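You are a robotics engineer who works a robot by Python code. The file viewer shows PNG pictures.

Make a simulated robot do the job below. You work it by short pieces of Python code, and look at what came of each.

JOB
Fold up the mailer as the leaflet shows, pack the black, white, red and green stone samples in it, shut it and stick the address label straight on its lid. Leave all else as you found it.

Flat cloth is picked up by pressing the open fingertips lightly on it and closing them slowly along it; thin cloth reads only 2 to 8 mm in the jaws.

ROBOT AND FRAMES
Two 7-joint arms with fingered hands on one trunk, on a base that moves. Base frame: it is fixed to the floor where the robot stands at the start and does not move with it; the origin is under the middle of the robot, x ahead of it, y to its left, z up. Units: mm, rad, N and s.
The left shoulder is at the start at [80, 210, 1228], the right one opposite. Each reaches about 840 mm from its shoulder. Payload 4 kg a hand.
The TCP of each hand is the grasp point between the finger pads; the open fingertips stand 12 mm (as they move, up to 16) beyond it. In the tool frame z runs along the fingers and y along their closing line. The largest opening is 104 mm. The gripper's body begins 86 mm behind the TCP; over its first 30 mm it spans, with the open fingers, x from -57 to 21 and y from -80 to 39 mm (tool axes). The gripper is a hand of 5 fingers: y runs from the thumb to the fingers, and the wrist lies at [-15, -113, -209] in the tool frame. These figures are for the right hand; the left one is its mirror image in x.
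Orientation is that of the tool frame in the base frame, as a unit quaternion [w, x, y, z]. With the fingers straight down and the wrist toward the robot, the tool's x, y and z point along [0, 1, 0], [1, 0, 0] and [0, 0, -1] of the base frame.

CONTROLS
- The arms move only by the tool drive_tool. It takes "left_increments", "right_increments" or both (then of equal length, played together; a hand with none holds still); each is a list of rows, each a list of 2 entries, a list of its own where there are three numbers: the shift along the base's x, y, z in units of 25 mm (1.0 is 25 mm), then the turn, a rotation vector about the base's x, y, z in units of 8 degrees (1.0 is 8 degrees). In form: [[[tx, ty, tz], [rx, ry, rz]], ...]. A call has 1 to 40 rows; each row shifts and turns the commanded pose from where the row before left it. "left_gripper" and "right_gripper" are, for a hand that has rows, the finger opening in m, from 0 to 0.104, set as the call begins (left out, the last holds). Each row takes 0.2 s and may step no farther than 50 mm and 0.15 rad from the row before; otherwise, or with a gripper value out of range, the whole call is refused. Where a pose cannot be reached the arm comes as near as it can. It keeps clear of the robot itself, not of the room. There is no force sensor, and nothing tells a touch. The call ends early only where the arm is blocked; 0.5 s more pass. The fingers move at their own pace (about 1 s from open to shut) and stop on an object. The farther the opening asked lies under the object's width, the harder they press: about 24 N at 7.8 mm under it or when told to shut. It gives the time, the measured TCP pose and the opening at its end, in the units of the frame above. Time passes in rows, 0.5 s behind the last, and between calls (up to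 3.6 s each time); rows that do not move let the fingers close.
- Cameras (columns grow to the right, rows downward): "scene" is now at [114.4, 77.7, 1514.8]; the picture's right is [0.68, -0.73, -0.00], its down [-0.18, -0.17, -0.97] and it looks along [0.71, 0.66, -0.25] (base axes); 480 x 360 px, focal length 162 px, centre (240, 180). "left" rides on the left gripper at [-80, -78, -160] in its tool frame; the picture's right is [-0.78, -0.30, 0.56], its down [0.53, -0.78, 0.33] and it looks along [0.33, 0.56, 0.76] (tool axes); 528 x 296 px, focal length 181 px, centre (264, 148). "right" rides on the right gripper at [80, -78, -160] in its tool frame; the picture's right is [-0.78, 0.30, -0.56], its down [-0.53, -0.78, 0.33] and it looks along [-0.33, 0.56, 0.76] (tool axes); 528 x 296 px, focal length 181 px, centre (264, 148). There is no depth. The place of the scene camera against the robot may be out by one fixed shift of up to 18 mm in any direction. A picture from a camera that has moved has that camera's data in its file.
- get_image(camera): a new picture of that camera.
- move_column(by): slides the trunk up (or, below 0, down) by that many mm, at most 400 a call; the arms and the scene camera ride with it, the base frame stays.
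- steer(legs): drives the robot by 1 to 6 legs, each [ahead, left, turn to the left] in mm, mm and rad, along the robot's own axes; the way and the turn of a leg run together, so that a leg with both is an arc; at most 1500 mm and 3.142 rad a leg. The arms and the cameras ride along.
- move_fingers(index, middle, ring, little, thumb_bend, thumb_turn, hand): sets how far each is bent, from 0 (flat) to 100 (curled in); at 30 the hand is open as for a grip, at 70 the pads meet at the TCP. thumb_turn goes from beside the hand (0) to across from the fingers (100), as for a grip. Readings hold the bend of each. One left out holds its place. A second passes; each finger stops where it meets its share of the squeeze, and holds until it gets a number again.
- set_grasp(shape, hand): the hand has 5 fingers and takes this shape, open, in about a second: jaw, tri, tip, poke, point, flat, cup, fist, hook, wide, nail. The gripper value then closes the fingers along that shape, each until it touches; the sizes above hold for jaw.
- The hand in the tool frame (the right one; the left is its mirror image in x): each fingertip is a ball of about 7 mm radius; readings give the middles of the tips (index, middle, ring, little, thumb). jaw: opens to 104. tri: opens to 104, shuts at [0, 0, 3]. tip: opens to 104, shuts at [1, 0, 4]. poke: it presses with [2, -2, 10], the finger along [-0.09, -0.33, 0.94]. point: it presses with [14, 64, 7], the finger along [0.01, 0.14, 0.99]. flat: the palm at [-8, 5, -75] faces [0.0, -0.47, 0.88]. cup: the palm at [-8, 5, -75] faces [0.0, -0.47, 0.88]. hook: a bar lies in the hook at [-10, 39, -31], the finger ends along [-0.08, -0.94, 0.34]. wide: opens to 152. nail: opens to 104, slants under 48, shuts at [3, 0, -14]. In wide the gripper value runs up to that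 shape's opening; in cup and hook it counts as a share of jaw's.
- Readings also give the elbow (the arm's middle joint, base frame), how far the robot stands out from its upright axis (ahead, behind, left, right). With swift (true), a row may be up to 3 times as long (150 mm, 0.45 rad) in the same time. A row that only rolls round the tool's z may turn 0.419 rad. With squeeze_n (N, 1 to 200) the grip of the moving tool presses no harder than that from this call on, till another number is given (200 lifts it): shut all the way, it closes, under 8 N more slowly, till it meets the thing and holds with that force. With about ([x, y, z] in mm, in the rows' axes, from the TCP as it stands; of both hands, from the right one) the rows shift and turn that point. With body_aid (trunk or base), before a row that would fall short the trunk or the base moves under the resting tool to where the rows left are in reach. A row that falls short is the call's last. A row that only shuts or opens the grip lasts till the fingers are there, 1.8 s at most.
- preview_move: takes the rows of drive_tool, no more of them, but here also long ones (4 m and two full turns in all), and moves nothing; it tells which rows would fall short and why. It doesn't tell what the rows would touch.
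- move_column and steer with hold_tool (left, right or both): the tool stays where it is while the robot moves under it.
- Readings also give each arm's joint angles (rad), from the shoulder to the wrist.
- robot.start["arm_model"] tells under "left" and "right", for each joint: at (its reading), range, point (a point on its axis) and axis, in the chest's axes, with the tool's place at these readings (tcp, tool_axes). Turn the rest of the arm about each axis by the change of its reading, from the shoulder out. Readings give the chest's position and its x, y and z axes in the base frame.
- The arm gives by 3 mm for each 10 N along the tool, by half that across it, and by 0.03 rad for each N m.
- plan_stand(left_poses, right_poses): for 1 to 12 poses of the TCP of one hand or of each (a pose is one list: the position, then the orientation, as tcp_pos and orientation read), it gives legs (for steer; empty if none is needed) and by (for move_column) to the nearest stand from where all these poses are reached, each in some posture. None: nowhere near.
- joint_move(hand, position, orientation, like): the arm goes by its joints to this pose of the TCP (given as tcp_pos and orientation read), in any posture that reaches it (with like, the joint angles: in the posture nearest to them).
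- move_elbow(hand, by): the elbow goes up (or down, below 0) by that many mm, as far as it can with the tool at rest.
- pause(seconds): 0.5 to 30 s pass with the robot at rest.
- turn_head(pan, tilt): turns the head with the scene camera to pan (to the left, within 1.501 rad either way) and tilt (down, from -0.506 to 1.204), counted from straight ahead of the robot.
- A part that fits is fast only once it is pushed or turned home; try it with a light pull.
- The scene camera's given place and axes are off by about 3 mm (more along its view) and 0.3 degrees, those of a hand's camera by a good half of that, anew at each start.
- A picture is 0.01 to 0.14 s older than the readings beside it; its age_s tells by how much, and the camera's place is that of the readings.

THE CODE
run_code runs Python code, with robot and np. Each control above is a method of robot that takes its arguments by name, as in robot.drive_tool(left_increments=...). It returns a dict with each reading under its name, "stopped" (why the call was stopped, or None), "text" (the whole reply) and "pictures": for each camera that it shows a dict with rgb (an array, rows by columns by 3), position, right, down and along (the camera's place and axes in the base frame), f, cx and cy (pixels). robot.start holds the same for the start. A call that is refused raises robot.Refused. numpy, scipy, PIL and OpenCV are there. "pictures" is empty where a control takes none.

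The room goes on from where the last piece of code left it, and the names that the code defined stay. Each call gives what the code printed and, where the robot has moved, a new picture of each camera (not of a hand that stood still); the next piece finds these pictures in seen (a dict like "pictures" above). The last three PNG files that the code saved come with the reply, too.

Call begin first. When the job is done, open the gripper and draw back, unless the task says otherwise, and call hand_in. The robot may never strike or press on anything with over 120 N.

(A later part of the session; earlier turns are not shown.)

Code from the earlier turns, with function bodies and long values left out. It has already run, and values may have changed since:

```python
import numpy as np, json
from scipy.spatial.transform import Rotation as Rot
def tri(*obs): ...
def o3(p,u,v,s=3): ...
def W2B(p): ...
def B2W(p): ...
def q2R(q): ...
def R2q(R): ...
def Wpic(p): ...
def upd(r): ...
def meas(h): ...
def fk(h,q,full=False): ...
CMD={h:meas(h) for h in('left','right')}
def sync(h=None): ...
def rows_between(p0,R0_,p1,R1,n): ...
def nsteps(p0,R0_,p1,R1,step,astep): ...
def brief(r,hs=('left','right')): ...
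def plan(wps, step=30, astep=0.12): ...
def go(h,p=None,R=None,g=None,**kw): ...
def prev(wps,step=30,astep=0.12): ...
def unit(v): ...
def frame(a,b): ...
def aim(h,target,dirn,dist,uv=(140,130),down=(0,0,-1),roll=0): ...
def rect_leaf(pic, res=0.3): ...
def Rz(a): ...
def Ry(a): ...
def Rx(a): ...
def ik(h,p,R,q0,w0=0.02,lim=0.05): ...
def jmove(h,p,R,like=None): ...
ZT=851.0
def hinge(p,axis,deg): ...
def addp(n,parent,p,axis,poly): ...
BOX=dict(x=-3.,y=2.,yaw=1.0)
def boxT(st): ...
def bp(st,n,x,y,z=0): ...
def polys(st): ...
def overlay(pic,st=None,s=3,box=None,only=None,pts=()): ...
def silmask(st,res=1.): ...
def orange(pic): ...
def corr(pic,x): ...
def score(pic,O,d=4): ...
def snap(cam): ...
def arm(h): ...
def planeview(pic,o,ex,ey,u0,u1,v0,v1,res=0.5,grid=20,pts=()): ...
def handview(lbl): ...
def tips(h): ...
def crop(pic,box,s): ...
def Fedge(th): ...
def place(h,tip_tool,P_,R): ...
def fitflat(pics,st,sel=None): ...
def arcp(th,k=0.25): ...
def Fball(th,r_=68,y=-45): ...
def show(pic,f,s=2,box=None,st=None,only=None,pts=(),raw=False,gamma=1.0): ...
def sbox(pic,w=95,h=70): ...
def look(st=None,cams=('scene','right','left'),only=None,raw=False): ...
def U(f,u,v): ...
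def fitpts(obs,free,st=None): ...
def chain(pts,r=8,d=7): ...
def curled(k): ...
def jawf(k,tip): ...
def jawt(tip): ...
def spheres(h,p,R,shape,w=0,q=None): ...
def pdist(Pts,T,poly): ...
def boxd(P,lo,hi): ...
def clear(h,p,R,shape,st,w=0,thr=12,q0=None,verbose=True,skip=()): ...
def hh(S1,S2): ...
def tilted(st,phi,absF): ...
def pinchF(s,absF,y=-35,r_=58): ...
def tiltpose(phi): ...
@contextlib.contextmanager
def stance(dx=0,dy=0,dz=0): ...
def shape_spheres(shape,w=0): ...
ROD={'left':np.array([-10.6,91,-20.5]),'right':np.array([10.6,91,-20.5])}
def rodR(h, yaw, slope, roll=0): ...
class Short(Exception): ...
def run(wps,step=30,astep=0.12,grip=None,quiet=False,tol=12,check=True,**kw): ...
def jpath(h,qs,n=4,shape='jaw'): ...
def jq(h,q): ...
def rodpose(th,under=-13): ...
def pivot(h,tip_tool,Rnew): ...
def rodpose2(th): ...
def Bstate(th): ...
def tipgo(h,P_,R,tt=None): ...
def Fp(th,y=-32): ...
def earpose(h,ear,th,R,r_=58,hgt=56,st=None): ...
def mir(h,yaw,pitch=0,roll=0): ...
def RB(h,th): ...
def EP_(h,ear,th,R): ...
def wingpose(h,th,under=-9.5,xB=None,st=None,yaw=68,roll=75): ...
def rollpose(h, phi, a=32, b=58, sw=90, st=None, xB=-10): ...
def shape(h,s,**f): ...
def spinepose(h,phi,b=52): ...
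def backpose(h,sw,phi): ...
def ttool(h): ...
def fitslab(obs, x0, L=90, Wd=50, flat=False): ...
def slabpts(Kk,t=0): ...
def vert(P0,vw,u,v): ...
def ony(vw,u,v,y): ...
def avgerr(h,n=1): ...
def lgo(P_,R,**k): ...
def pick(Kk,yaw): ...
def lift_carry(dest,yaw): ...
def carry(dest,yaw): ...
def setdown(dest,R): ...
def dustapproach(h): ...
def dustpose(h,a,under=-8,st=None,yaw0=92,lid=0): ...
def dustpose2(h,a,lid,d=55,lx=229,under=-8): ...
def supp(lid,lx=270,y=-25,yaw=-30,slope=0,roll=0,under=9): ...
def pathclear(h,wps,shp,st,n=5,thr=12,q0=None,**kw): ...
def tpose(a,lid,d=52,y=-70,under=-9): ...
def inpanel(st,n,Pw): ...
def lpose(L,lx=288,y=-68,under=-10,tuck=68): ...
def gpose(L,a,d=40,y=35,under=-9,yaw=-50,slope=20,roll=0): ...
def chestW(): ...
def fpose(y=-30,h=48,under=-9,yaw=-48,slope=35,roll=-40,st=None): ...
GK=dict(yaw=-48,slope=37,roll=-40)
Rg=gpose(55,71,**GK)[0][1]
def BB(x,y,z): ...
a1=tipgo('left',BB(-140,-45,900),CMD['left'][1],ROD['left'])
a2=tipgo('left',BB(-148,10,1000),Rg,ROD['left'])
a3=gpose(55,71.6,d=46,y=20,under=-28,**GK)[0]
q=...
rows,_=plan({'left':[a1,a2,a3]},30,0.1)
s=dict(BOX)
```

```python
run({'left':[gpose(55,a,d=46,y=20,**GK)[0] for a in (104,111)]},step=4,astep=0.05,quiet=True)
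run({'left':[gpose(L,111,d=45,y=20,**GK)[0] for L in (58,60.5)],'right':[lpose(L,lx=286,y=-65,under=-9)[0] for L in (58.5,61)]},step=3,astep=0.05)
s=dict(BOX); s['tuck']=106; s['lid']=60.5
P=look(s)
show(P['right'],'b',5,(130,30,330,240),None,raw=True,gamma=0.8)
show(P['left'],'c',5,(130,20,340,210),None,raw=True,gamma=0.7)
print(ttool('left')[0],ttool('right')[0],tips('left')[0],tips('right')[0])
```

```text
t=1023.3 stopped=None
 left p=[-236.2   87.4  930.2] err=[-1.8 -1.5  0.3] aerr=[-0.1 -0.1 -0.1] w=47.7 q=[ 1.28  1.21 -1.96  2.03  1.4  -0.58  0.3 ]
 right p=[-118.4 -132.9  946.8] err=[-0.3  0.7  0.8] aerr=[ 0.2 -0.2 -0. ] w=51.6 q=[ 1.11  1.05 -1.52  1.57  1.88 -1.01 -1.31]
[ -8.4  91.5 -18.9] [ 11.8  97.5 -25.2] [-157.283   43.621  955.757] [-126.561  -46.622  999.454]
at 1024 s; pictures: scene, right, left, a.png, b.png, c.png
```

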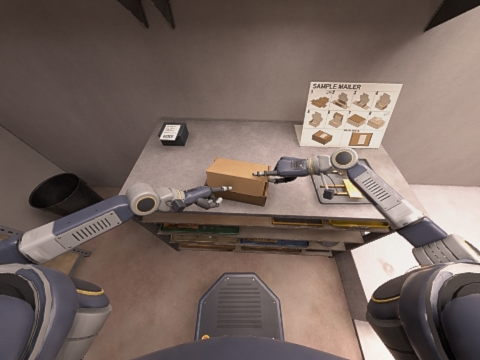

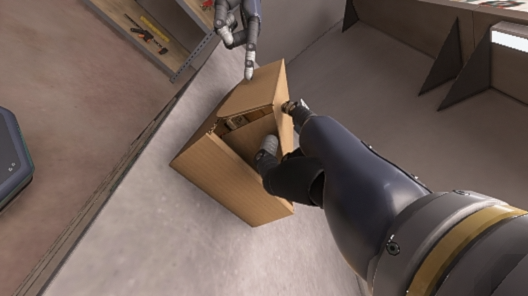

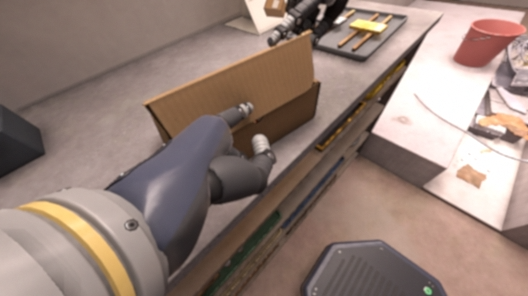

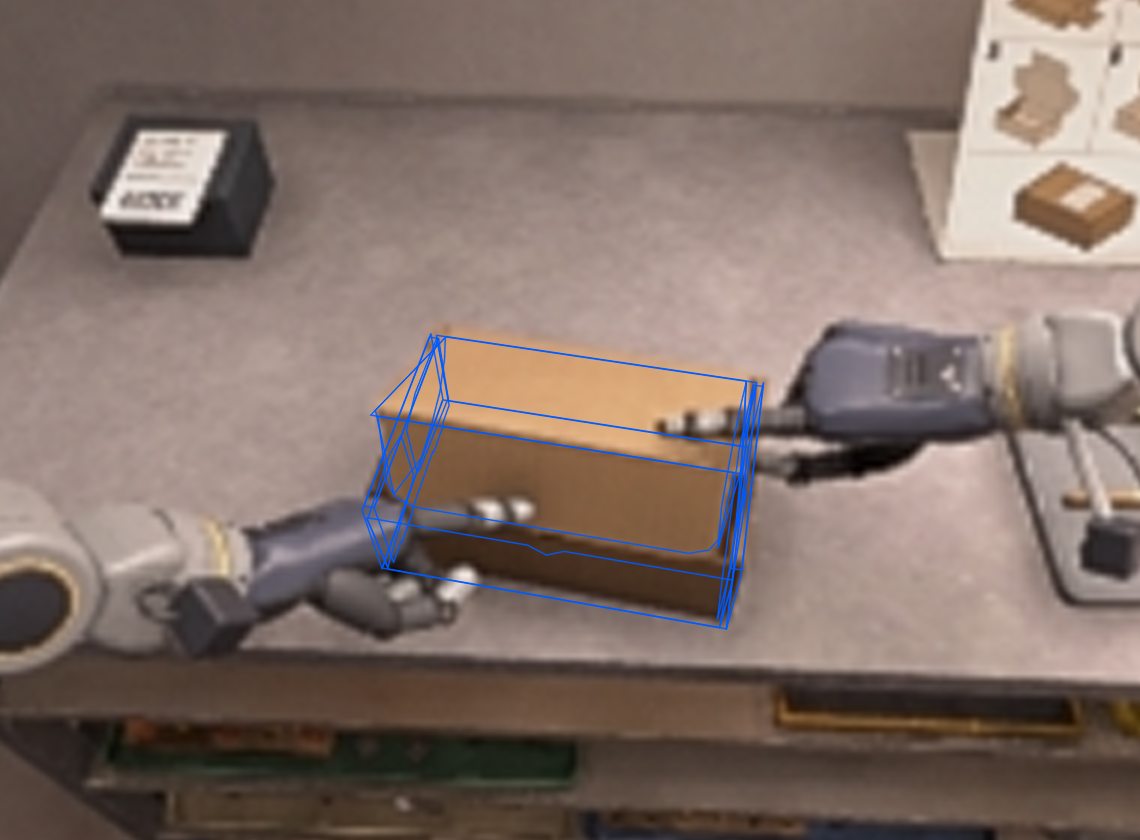

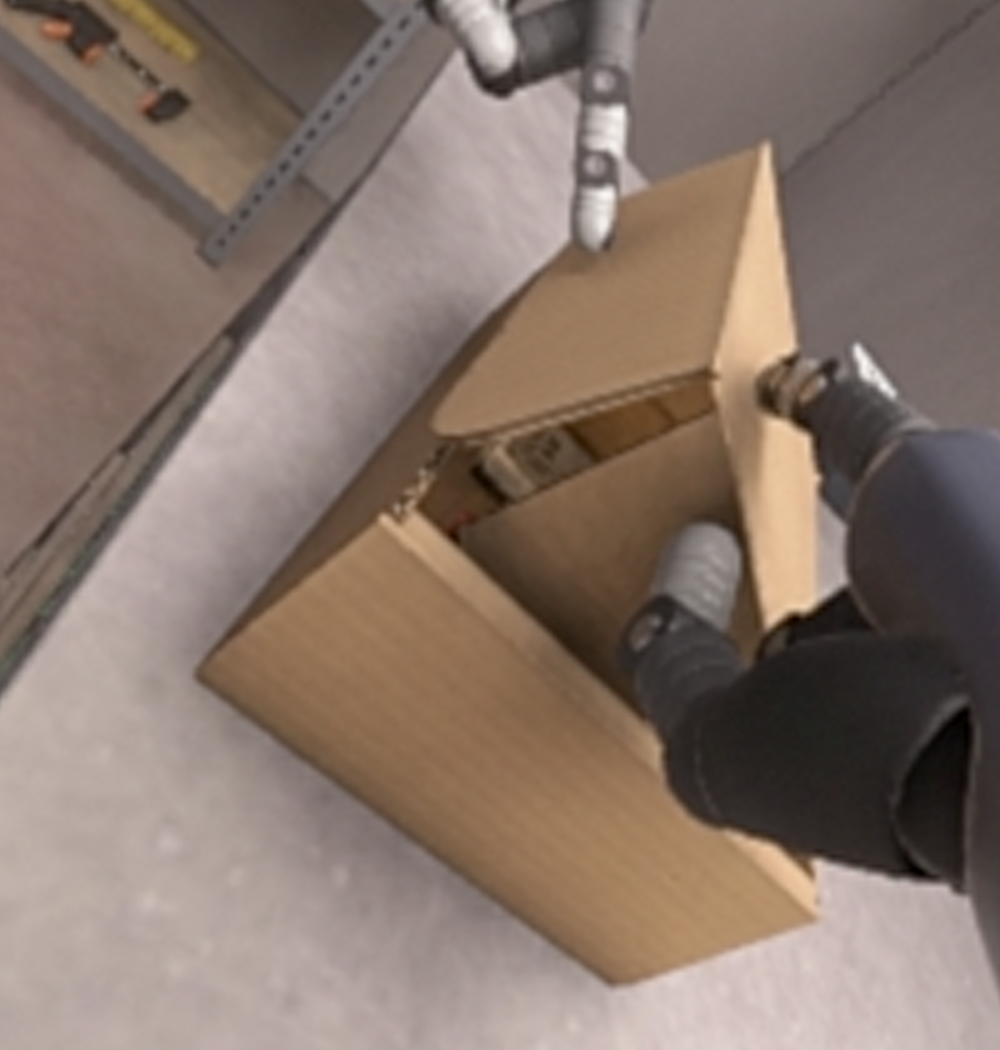

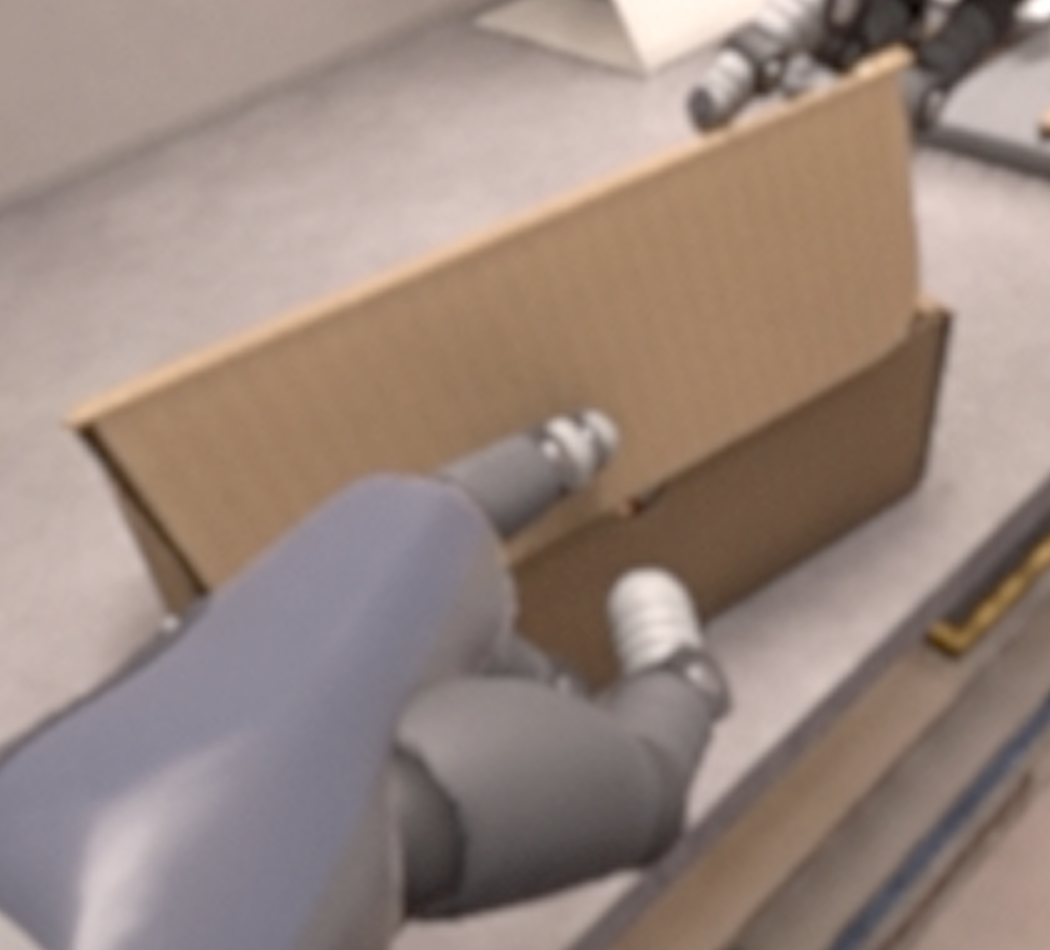

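```python
obs=[(('base',-79.5,-124.3),U('b',198,675)),(('base',79.5,-124.3),U('b',615,985)),(('F',-158,-119.5),U('b',388,512)),(('lid',313,112),U('b',767,141)),(('lid',313,-112),U('b',714,375)),
(('lid',313,112),U('c',70,422)),(('lid',313,-112),U('c',908,55)),(('F',-158,-119.5),U('c',948,315)),(('base',-79.5,-124.3),U('c',922,485)),(('F',-148,0),U('c',628,517)),
(('lid',158,112),U('a',443,327)),(('lid',158,-112),U('a',750,377)),(('base',-79.5,-124.3),U('a',728,622)),(('tuck',380,-102),U('b',442,437))]
o=fitpts(obs,['x','y','yaw','B','F','lid','tuck'],s); s.update(o)
print('tip in F',inpanel(s,'F',bp(s,'tuck',386,0)),inpanel(s,'tuck',tips('left')[0]),inpanel(s,'lid',tips('right')[0]))
show(P['right'],'b',5,(130,30,330,240),s,gamma=0.8)
show(P['left'],'c',5,(130,20,340,210),s,gamma=0.7)
```

```text
res [-0.6  0.6  0.  -0.   0.1 -1.1 -1.1  0.2 -0.5  0.  -4.3 -0.2 -0.6 -1.3
 -0.8 -0.6 -0.4 -0.1  2.  -1.3  0.9  0.6 -0.5  0.1 -0.6  0.1 -1.6  0.5]
{'x': -78.5, 'y': 8.3, 'yaw': -11.8, 'B': 91.7, 'F': 88.8, 'lid': 60.7, 'tuck': 97.5}
tip in F [-161.326    0.      -4.065] [364.047  18.464  -7.037] [290.553 -63.59   -9.678]
at 1024 s; pictures: b.png, c.png
```

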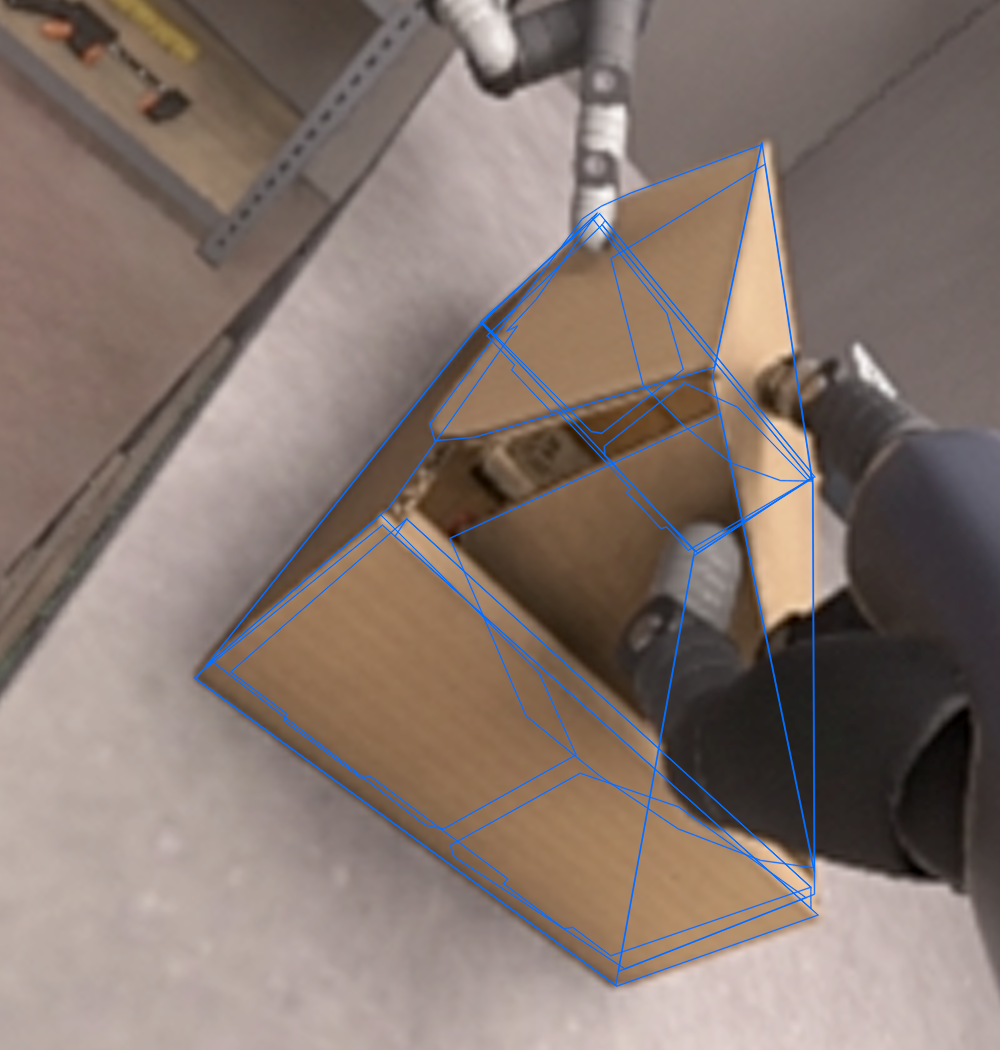

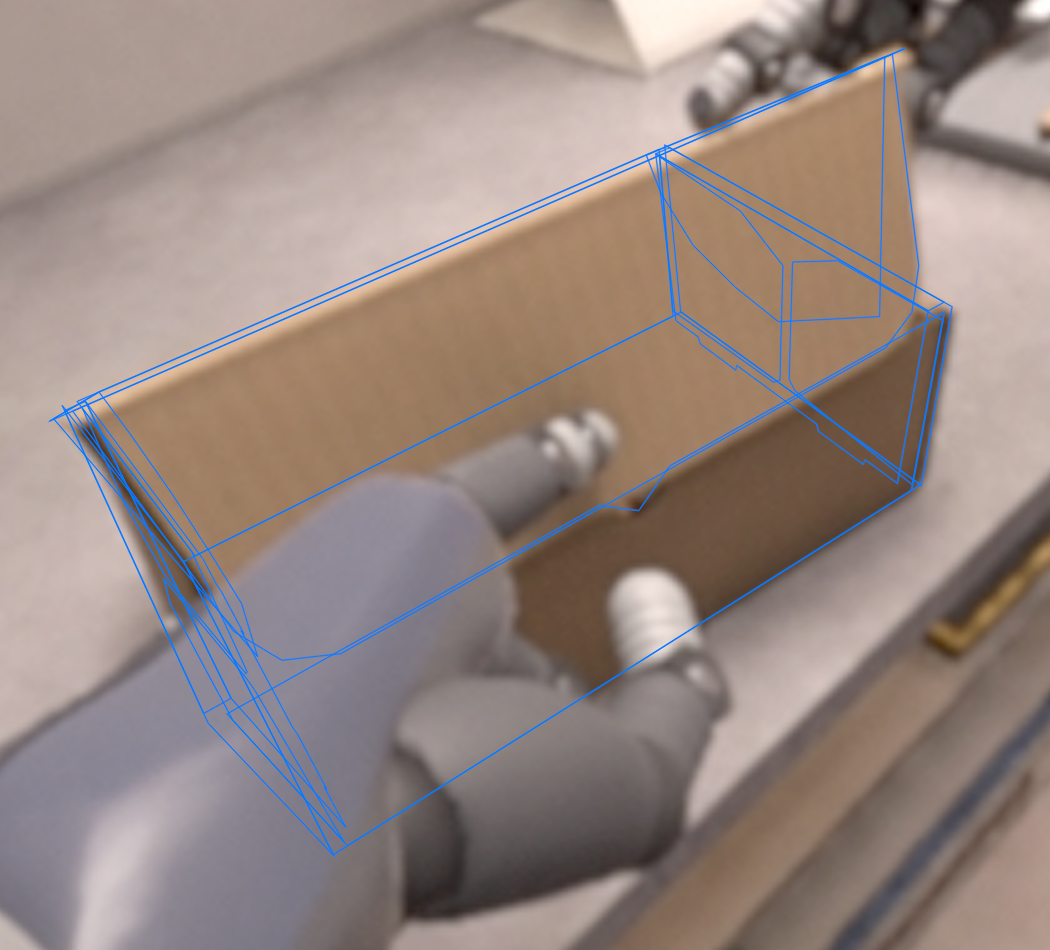

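```python
BOX.update(x=-78.8,y=8.5,yaw=-11.7,B=91,F=88,lid=61,tuck=98)
def lpose2(L,lx,y=-60,under=-9,slope=38,roll=-12,yaw=84):
    s=dict(BOX); s['lid']=L
    R=rodR('right',s['yaw']+yaw,slope,roll)
    return tipgo('right',bp(s,'lid',lx,y,under),R,ROD['right']),s
for L,lx in ((57,288),(57,260),(57,232),(62,232),(68,232),(80,240),(89,250)):
    w,s=lpose2(L,lx); S,q=clear('right',*w,'rod',s,thr=20)
print(Rot.from_matrix(w[1]@CMD['right'][1].T).as_rotvec(degrees=True))
for L,a,d in ((57,98,55),(57,112,57),(62,112,55),(65,110,50)):
    w,s=gpose(L,a,d=d,y=20,**GK); SL,q=clear('left',*w,'rod',s,thr=20); print('   tip',np.round(inpanel(s,'F',bp(s,'tuck',386,0))))
```

```text
right [-116. -137.  968.] q [ 1.03  1.22 -1.52  1.63  1.78 -1.01 -1.03]  lid -4@[11, 91, -20] | tuck 18@[11, 80, -40] | dR 10@[21, 21, -20]
right [ -93. -142.  953.] q [ 0.97  1.2  -1.52  1.51  1.8  -1.01 -1.11]  lid -4@[11, 91, -20] | dR 10@[21, 21, -20]
right [ -69. -146.  938.] q [ 0.91  1.19 -1.5   1.39  1.83 -1.01 -1.19]  lid -4@[11, 91, -20] | sR 20@[21, 21, -20] | pR 19@[21, 21, -20] | dR 10@[21, 21, -20]
right [ -73. -146.  933.] q [ 0.92  1.18 -1.51  1.4   1.82 -1.01 -1.19]  lid -5@[11, 91, -20] | sR 15@[21, 21, -20] | pR 14@[21, 21, -20] | iR 19@[21, 21, -20] | dR 10@[21, 21, -20]
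right [ -77. -145.  926.] q [ 0.93  1.16 -1.52  1.41  1.81 -1.   -1.19]  lid -5@[11, 91, -20] | sR 8@[21, 21, -20] | pR 8@[21, 21, -20] | iR 14@[21, 21, -20] | dR 11@[21, 21, -20]
right [ -90. -142.  913.] q [ 0.97  1.13 -1.56  1.45  1.77 -0.97 -1.19]  lid -6@[11, 91, -20] | eBR 15@[21, 21, -20] | eFR 9@[21, 21, -20] | sR -2@[21, 21, -20] | pR -1@[21, 21, -20] | iR 7@[21, 21, -20] | dR 8@[-9, 31, -33]
right [-103. -140.  900.] q [ 1.    1.1  -1.59  1.49  1.74 -0.95 -1.19]  lid -6@[11, 91, -20] | eBR 13@[-9, 31, -33] | eFR 0@[21, 21, -20] | sR -2@[21, 21, -20] | pR -0@[-9, 31, -33] | iR 4@[-9, 31, -33] | dR 5@[-9, 31, -33]
[-9.118  3.021 -2.565]
left [-239.   92.  934.] q [ 1.3   1.22 -1.95  2.03  1.46 -0.6   0.25]  tuck 2@[-11, 91, -20]
   tip [-174.    0.   -0.]
left [-228.   90.  926.] q [ 1.26  1.2  -1.94  1.98  1.47 -0.6   0.23]  F 16@[-11, 91, -20] | tuck 3@[-11, 91, -20]
   tip [-168.    0.   17.]
left [-229.   90.  915.] q [ 1.27  1.18 -1.97  1.96  1.45 -0.58  0.21]  F 5@[-11, 91, -20] | tuck 4@[-11, 91, -20]
   tip [-155.    0.   16.]
left [-231.   91.  912.] q [ 1.27  1.18 -1.98  1.97  1.45 -0.58  0.21]  F 2@[-11, 91, -20] | tuck 4@[-11, 91, -20]
   tip [-148.   -0.   13.]
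at 1024 s; pictures: none, as the robot has not moved
```

```python
run({'right':[lpose2(57,288,slope=32,roll=-14)[0],lpose2(57,260)[0],lpose2(57,236)[0]],'left':[gpose(57,101,d=50,y=20,**GK)[0],gpose(57,100,d=53,y=20,**GK)[0],gpose(57,100,d=55,y=20,**GK)[0]]},step=6,astep=0.04)
run({'left':[gpose(57,a,d=55,y=20,**GK)[0] for a in (107,114)]},step=3,astep=0.04)
s=dict(BOX); s['tuck']=108; s['lid']=57
P=look(s)
show(P['right'],'b',5,(130,30,330,240),s,gamma=0.8)
show(P['left'],'c',5,(130,20,340,210),s,gamma=0.7)
print(ttool('left')[0],ttool('right')[0],inpanel(s,'tuck',tips('left')[0]),inpanel(s,'lid',tips('right')[0]))
```

```text
t=1026.6 stopped=None
 right p=[ -72.8 -144.7  940.2] err=[-0.2  1.   0. ] aerr=[-0.  -0.1  0.2] w=52.6 q=[ 0.93  1.18 -1.5   1.42  1.81 -1.02 -1.18]
 left p=[-238.3   90.6  933.3] err=[-0.7 -1.3  0.2] aerr=[-0.3 -0.4 -0.1] w=50.7 q=[ 1.3   1.21 -1.96  2.04  1.44 -0.59  0.26]
t=1028.6 stopped=None
 left p=[-227.6   88.4  927.2] err=[-2.1 -0.9 -0.3] aerr=[-0.2 -0.6 -0.2] w=50.8 q=[ 1.26  1.19 -1.95  1.99  1.45 -0.59  0.23]
[-12.4  95.7 -25. ] [ 10.1  95.5 -24.6] [366.883  18.555  -6.773] [235.99  -60.237  -9.839]
at 1029 s; pictures: scene, right, left, a.png, b.png, c.png
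```

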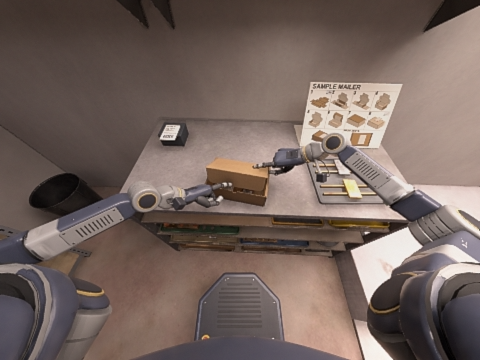

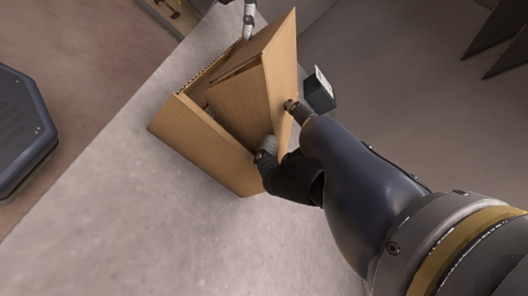

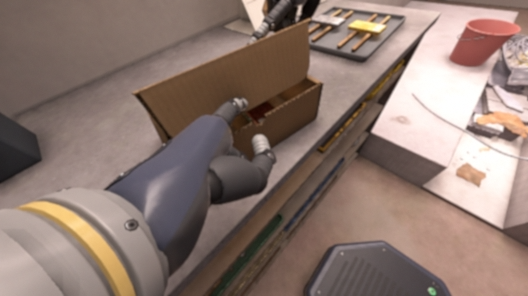

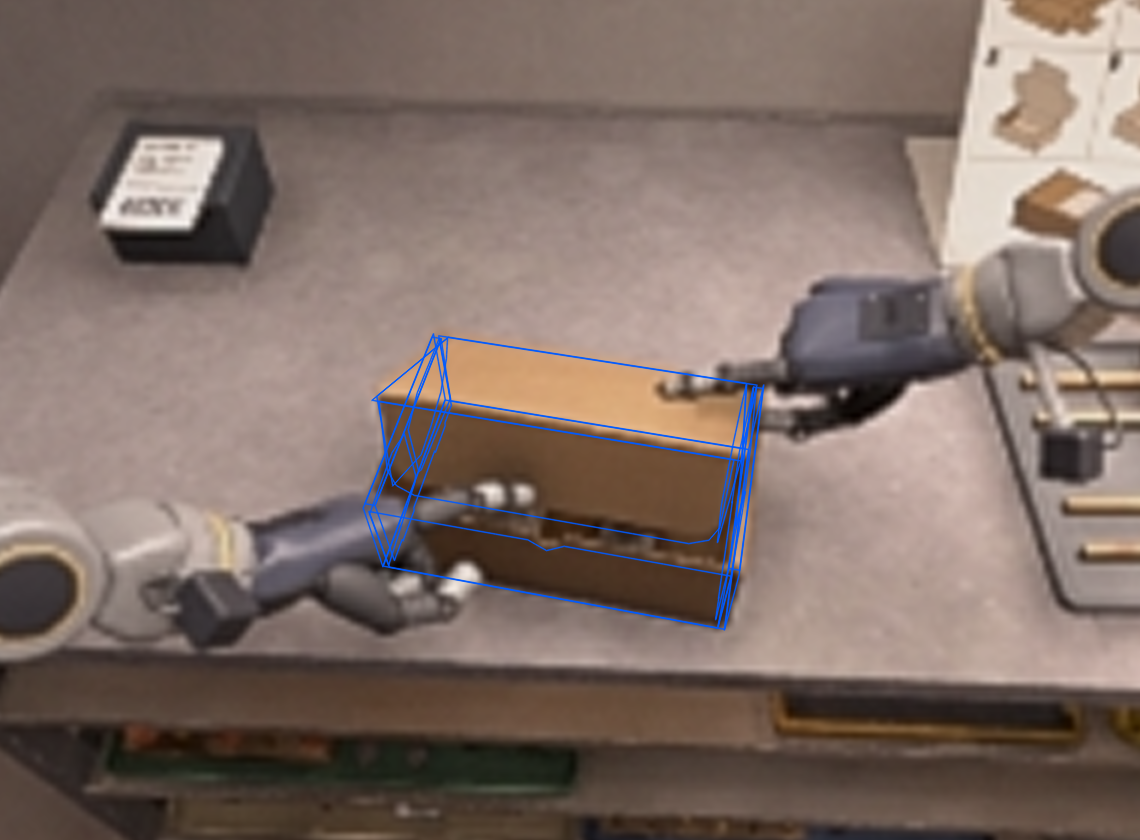

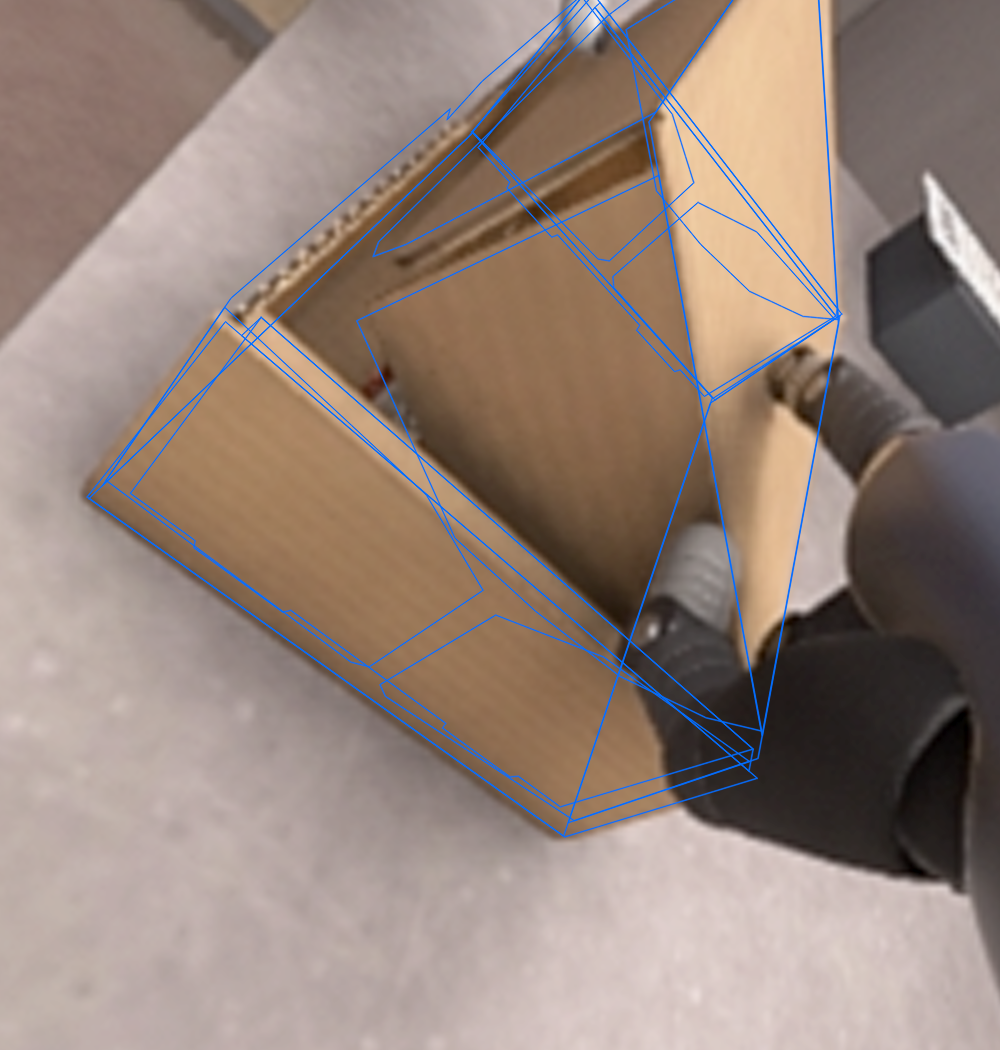

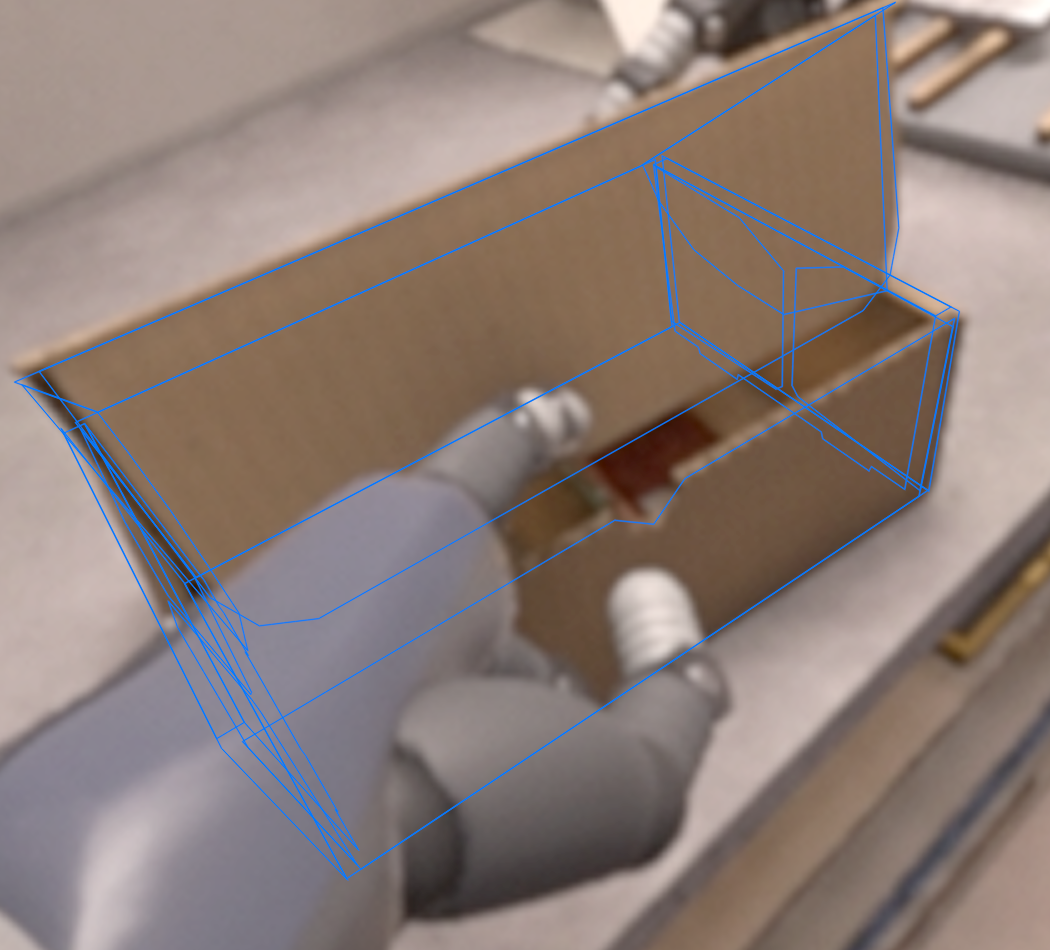

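```python
seq=((60,113,52),(63,112,47),(66,111,41),(68.5,110,36))
run({'right':[lpose2(L+0.5,236)[0] for L,a,d in seq],'left':[gpose(L,a,d=d,y=20,**GK)[0] for L,a,d in seq]},step=3,astep=0.04)
s=dict(BOX); s['tuck']=108; s['lid']=68
P=look(s)
show(P['right'],'b',5,(130,0,330,210),None,raw=True,gamma=0.8)
show(P['left'],'c',5,(130,20,340,210),None,raw=True,gamma=0.7)
print(ttool('left')[0],ttool('right')[0],inpanel(s,'tuck',tips('left')[0]),inpanel(s,'lid',tips('right')[0]))
```

```text
t=1030.8 stopped=None
 right p=[ -82.4 -144.3  926. ] err=[-1.1 -0.3 -0.3] aerr=[ 0.2 -0.   0.1] w=56.3 q=[ 0.96  1.16 -1.54  1.44  1.8  -0.99 -1.19]
 left p=[-234.8   89.1  916.5] err=[-2.9 -1.5 -0.4] aerr=[-0.3 -0.5 -0.3] w=50.0 q=[ 1.28  1.19 -1.99  1.99  1.43 -0.56  0.23]
[ -9.8  94.7 -23.7] [ 11.8 100.9 -31.2] [351.003  19.438 -11.82 ] [240.608 -56.588 -12.783]
at 1031 s; pictures: scene, right, left, a.png, b.png, c.png
```

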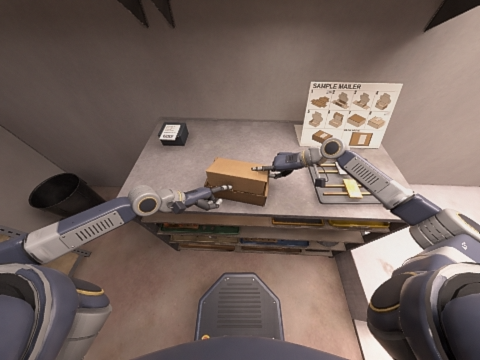

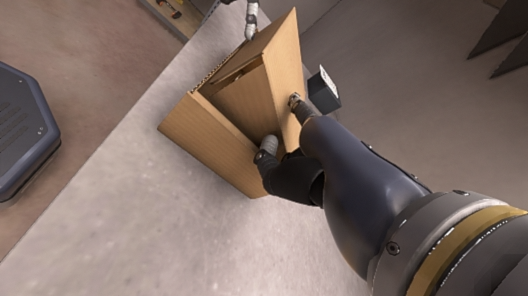

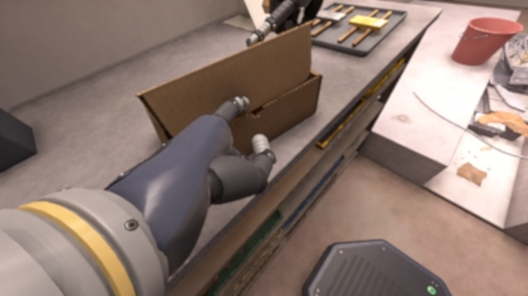

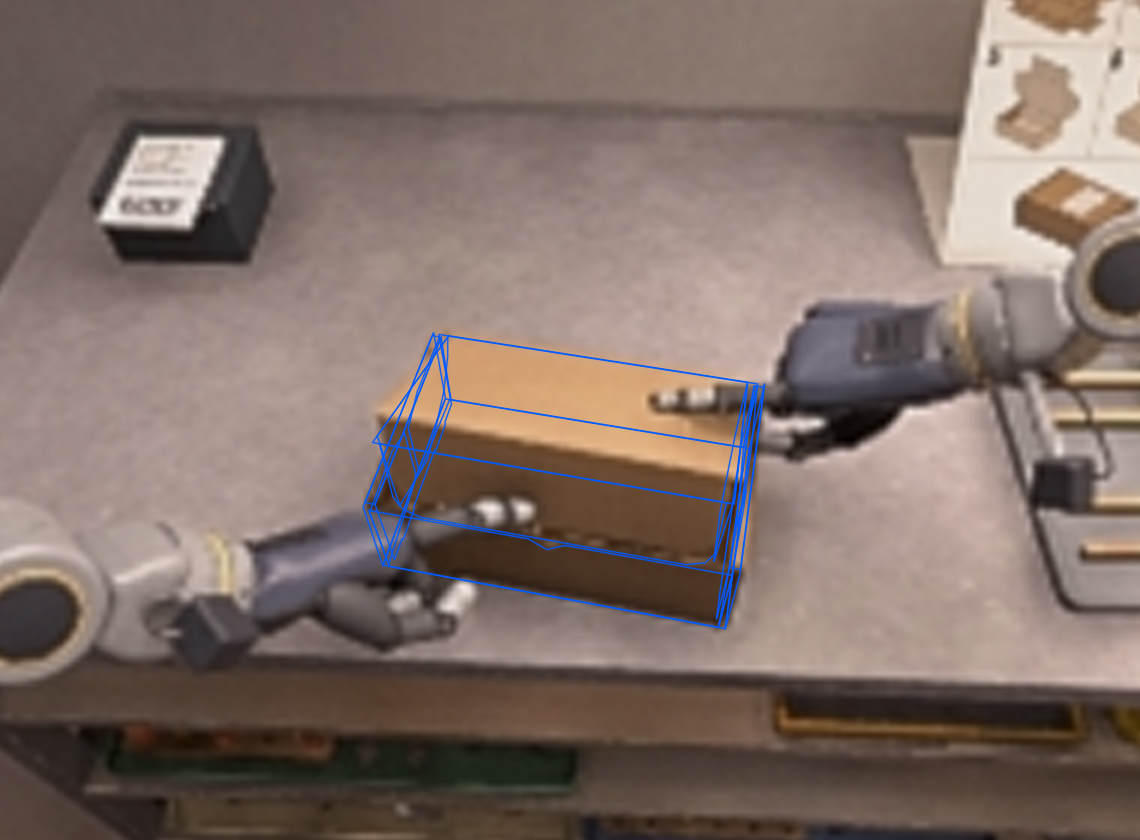

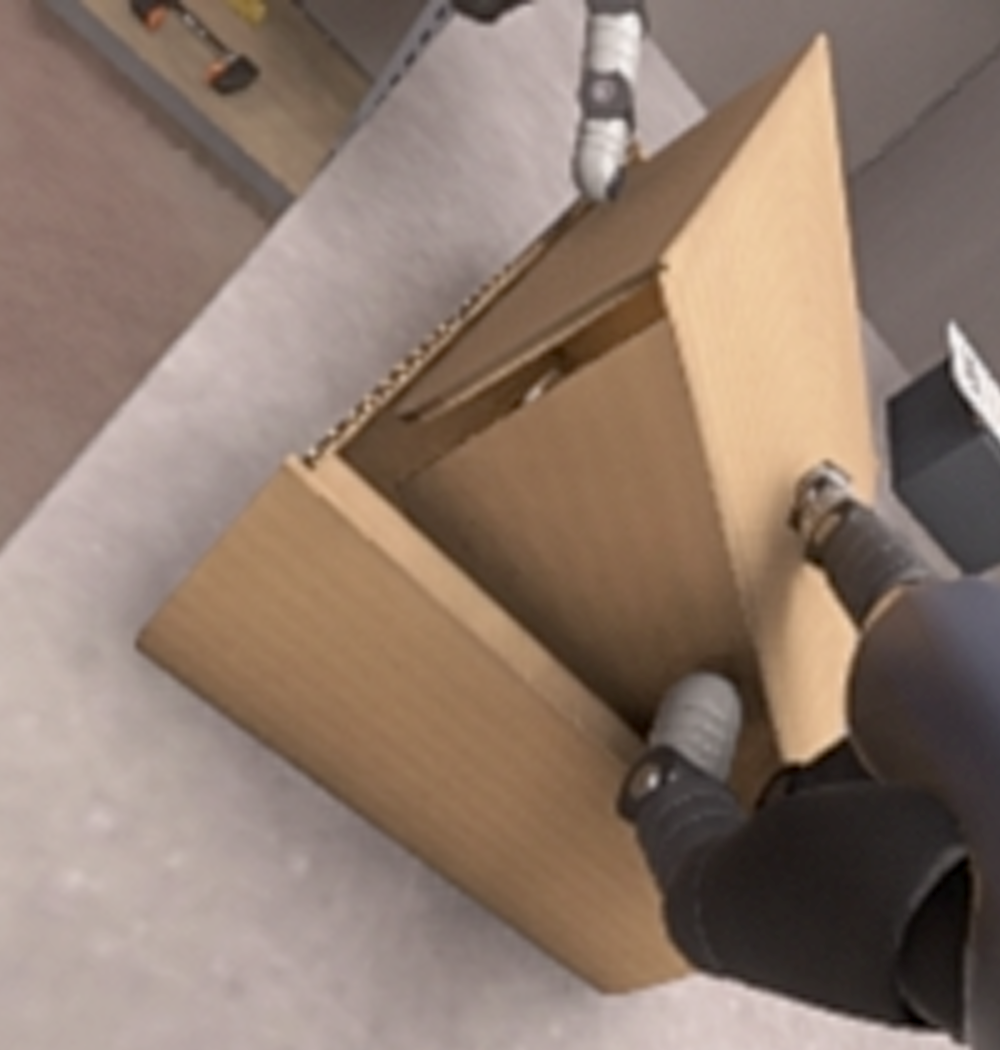

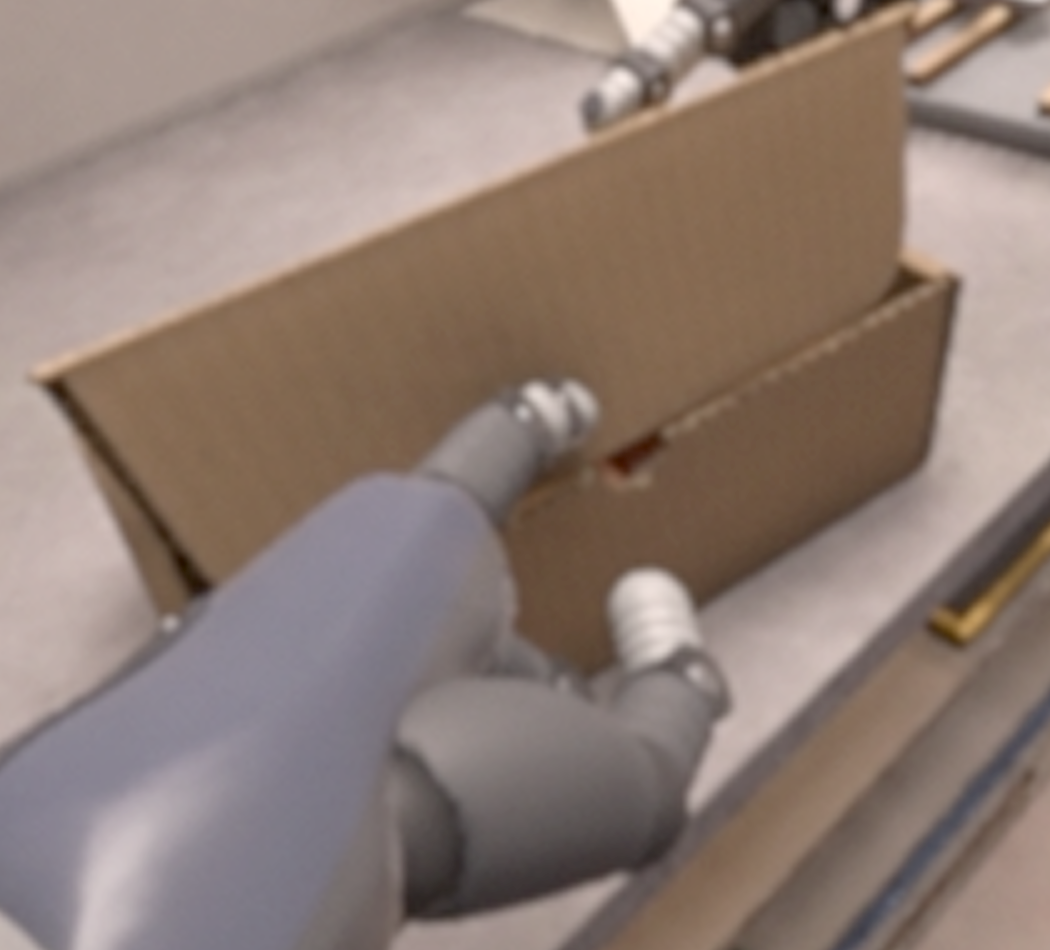

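```python
seq=((68,255),(68.5,272),(70,285))
run({'right':[lpose2(L,lx,slope=42)[0] for L,lx in seq],'left':[gpose(68.5,107,d=36,y=20,**GK)[0],gpose(68.5,106,d=36,y=20,**GK)[0],gpose(69,105,d=35,y=20,**GK)[0]]},step=4,astep=0.04)
s=dict(BOX); s['tuck']=105; s['lid']=68
P=look(s)
show(P['right'],'b',5,(130,0,330,210),None,raw=True,gamma=0.8)
show(P['left'],'c',5,(130,20,340,210),None,raw=True,gamma=0.7)
print(ttool('left')[0],ttool('right')[0],inpanel(s,'tuck',tips('left')[0]),inpanel(s,'lid',tips('right')[0]))
```

```text
t=1034.7 stopped=None
 right p=[-128.4 -137.9  948.2] err=[-0.5 -1.1  1. ] aerr=[ 0.3  0.2 -0.1] w=51.2 q=[ 1.04  1.24 -1.59  1.67  1.72 -0.98 -0.98]
 left p=[-235.7   90.2  916.9] err=[-0.7 -1.1 -0.6] aerr=[-0.2 -0.4 -0.1] w=47.6 q=[ 1.29  1.19 -1.99  2.    1.43 -0.56  0.24]
[-11.   92.3 -19.7] [  6.2  95.2 -24. ] [354.778  18.423 -13.504] [280.108 -61.499  -7.431]
at 1035 s; pictures: scene, right, left, a.png, b.png, c.png
```

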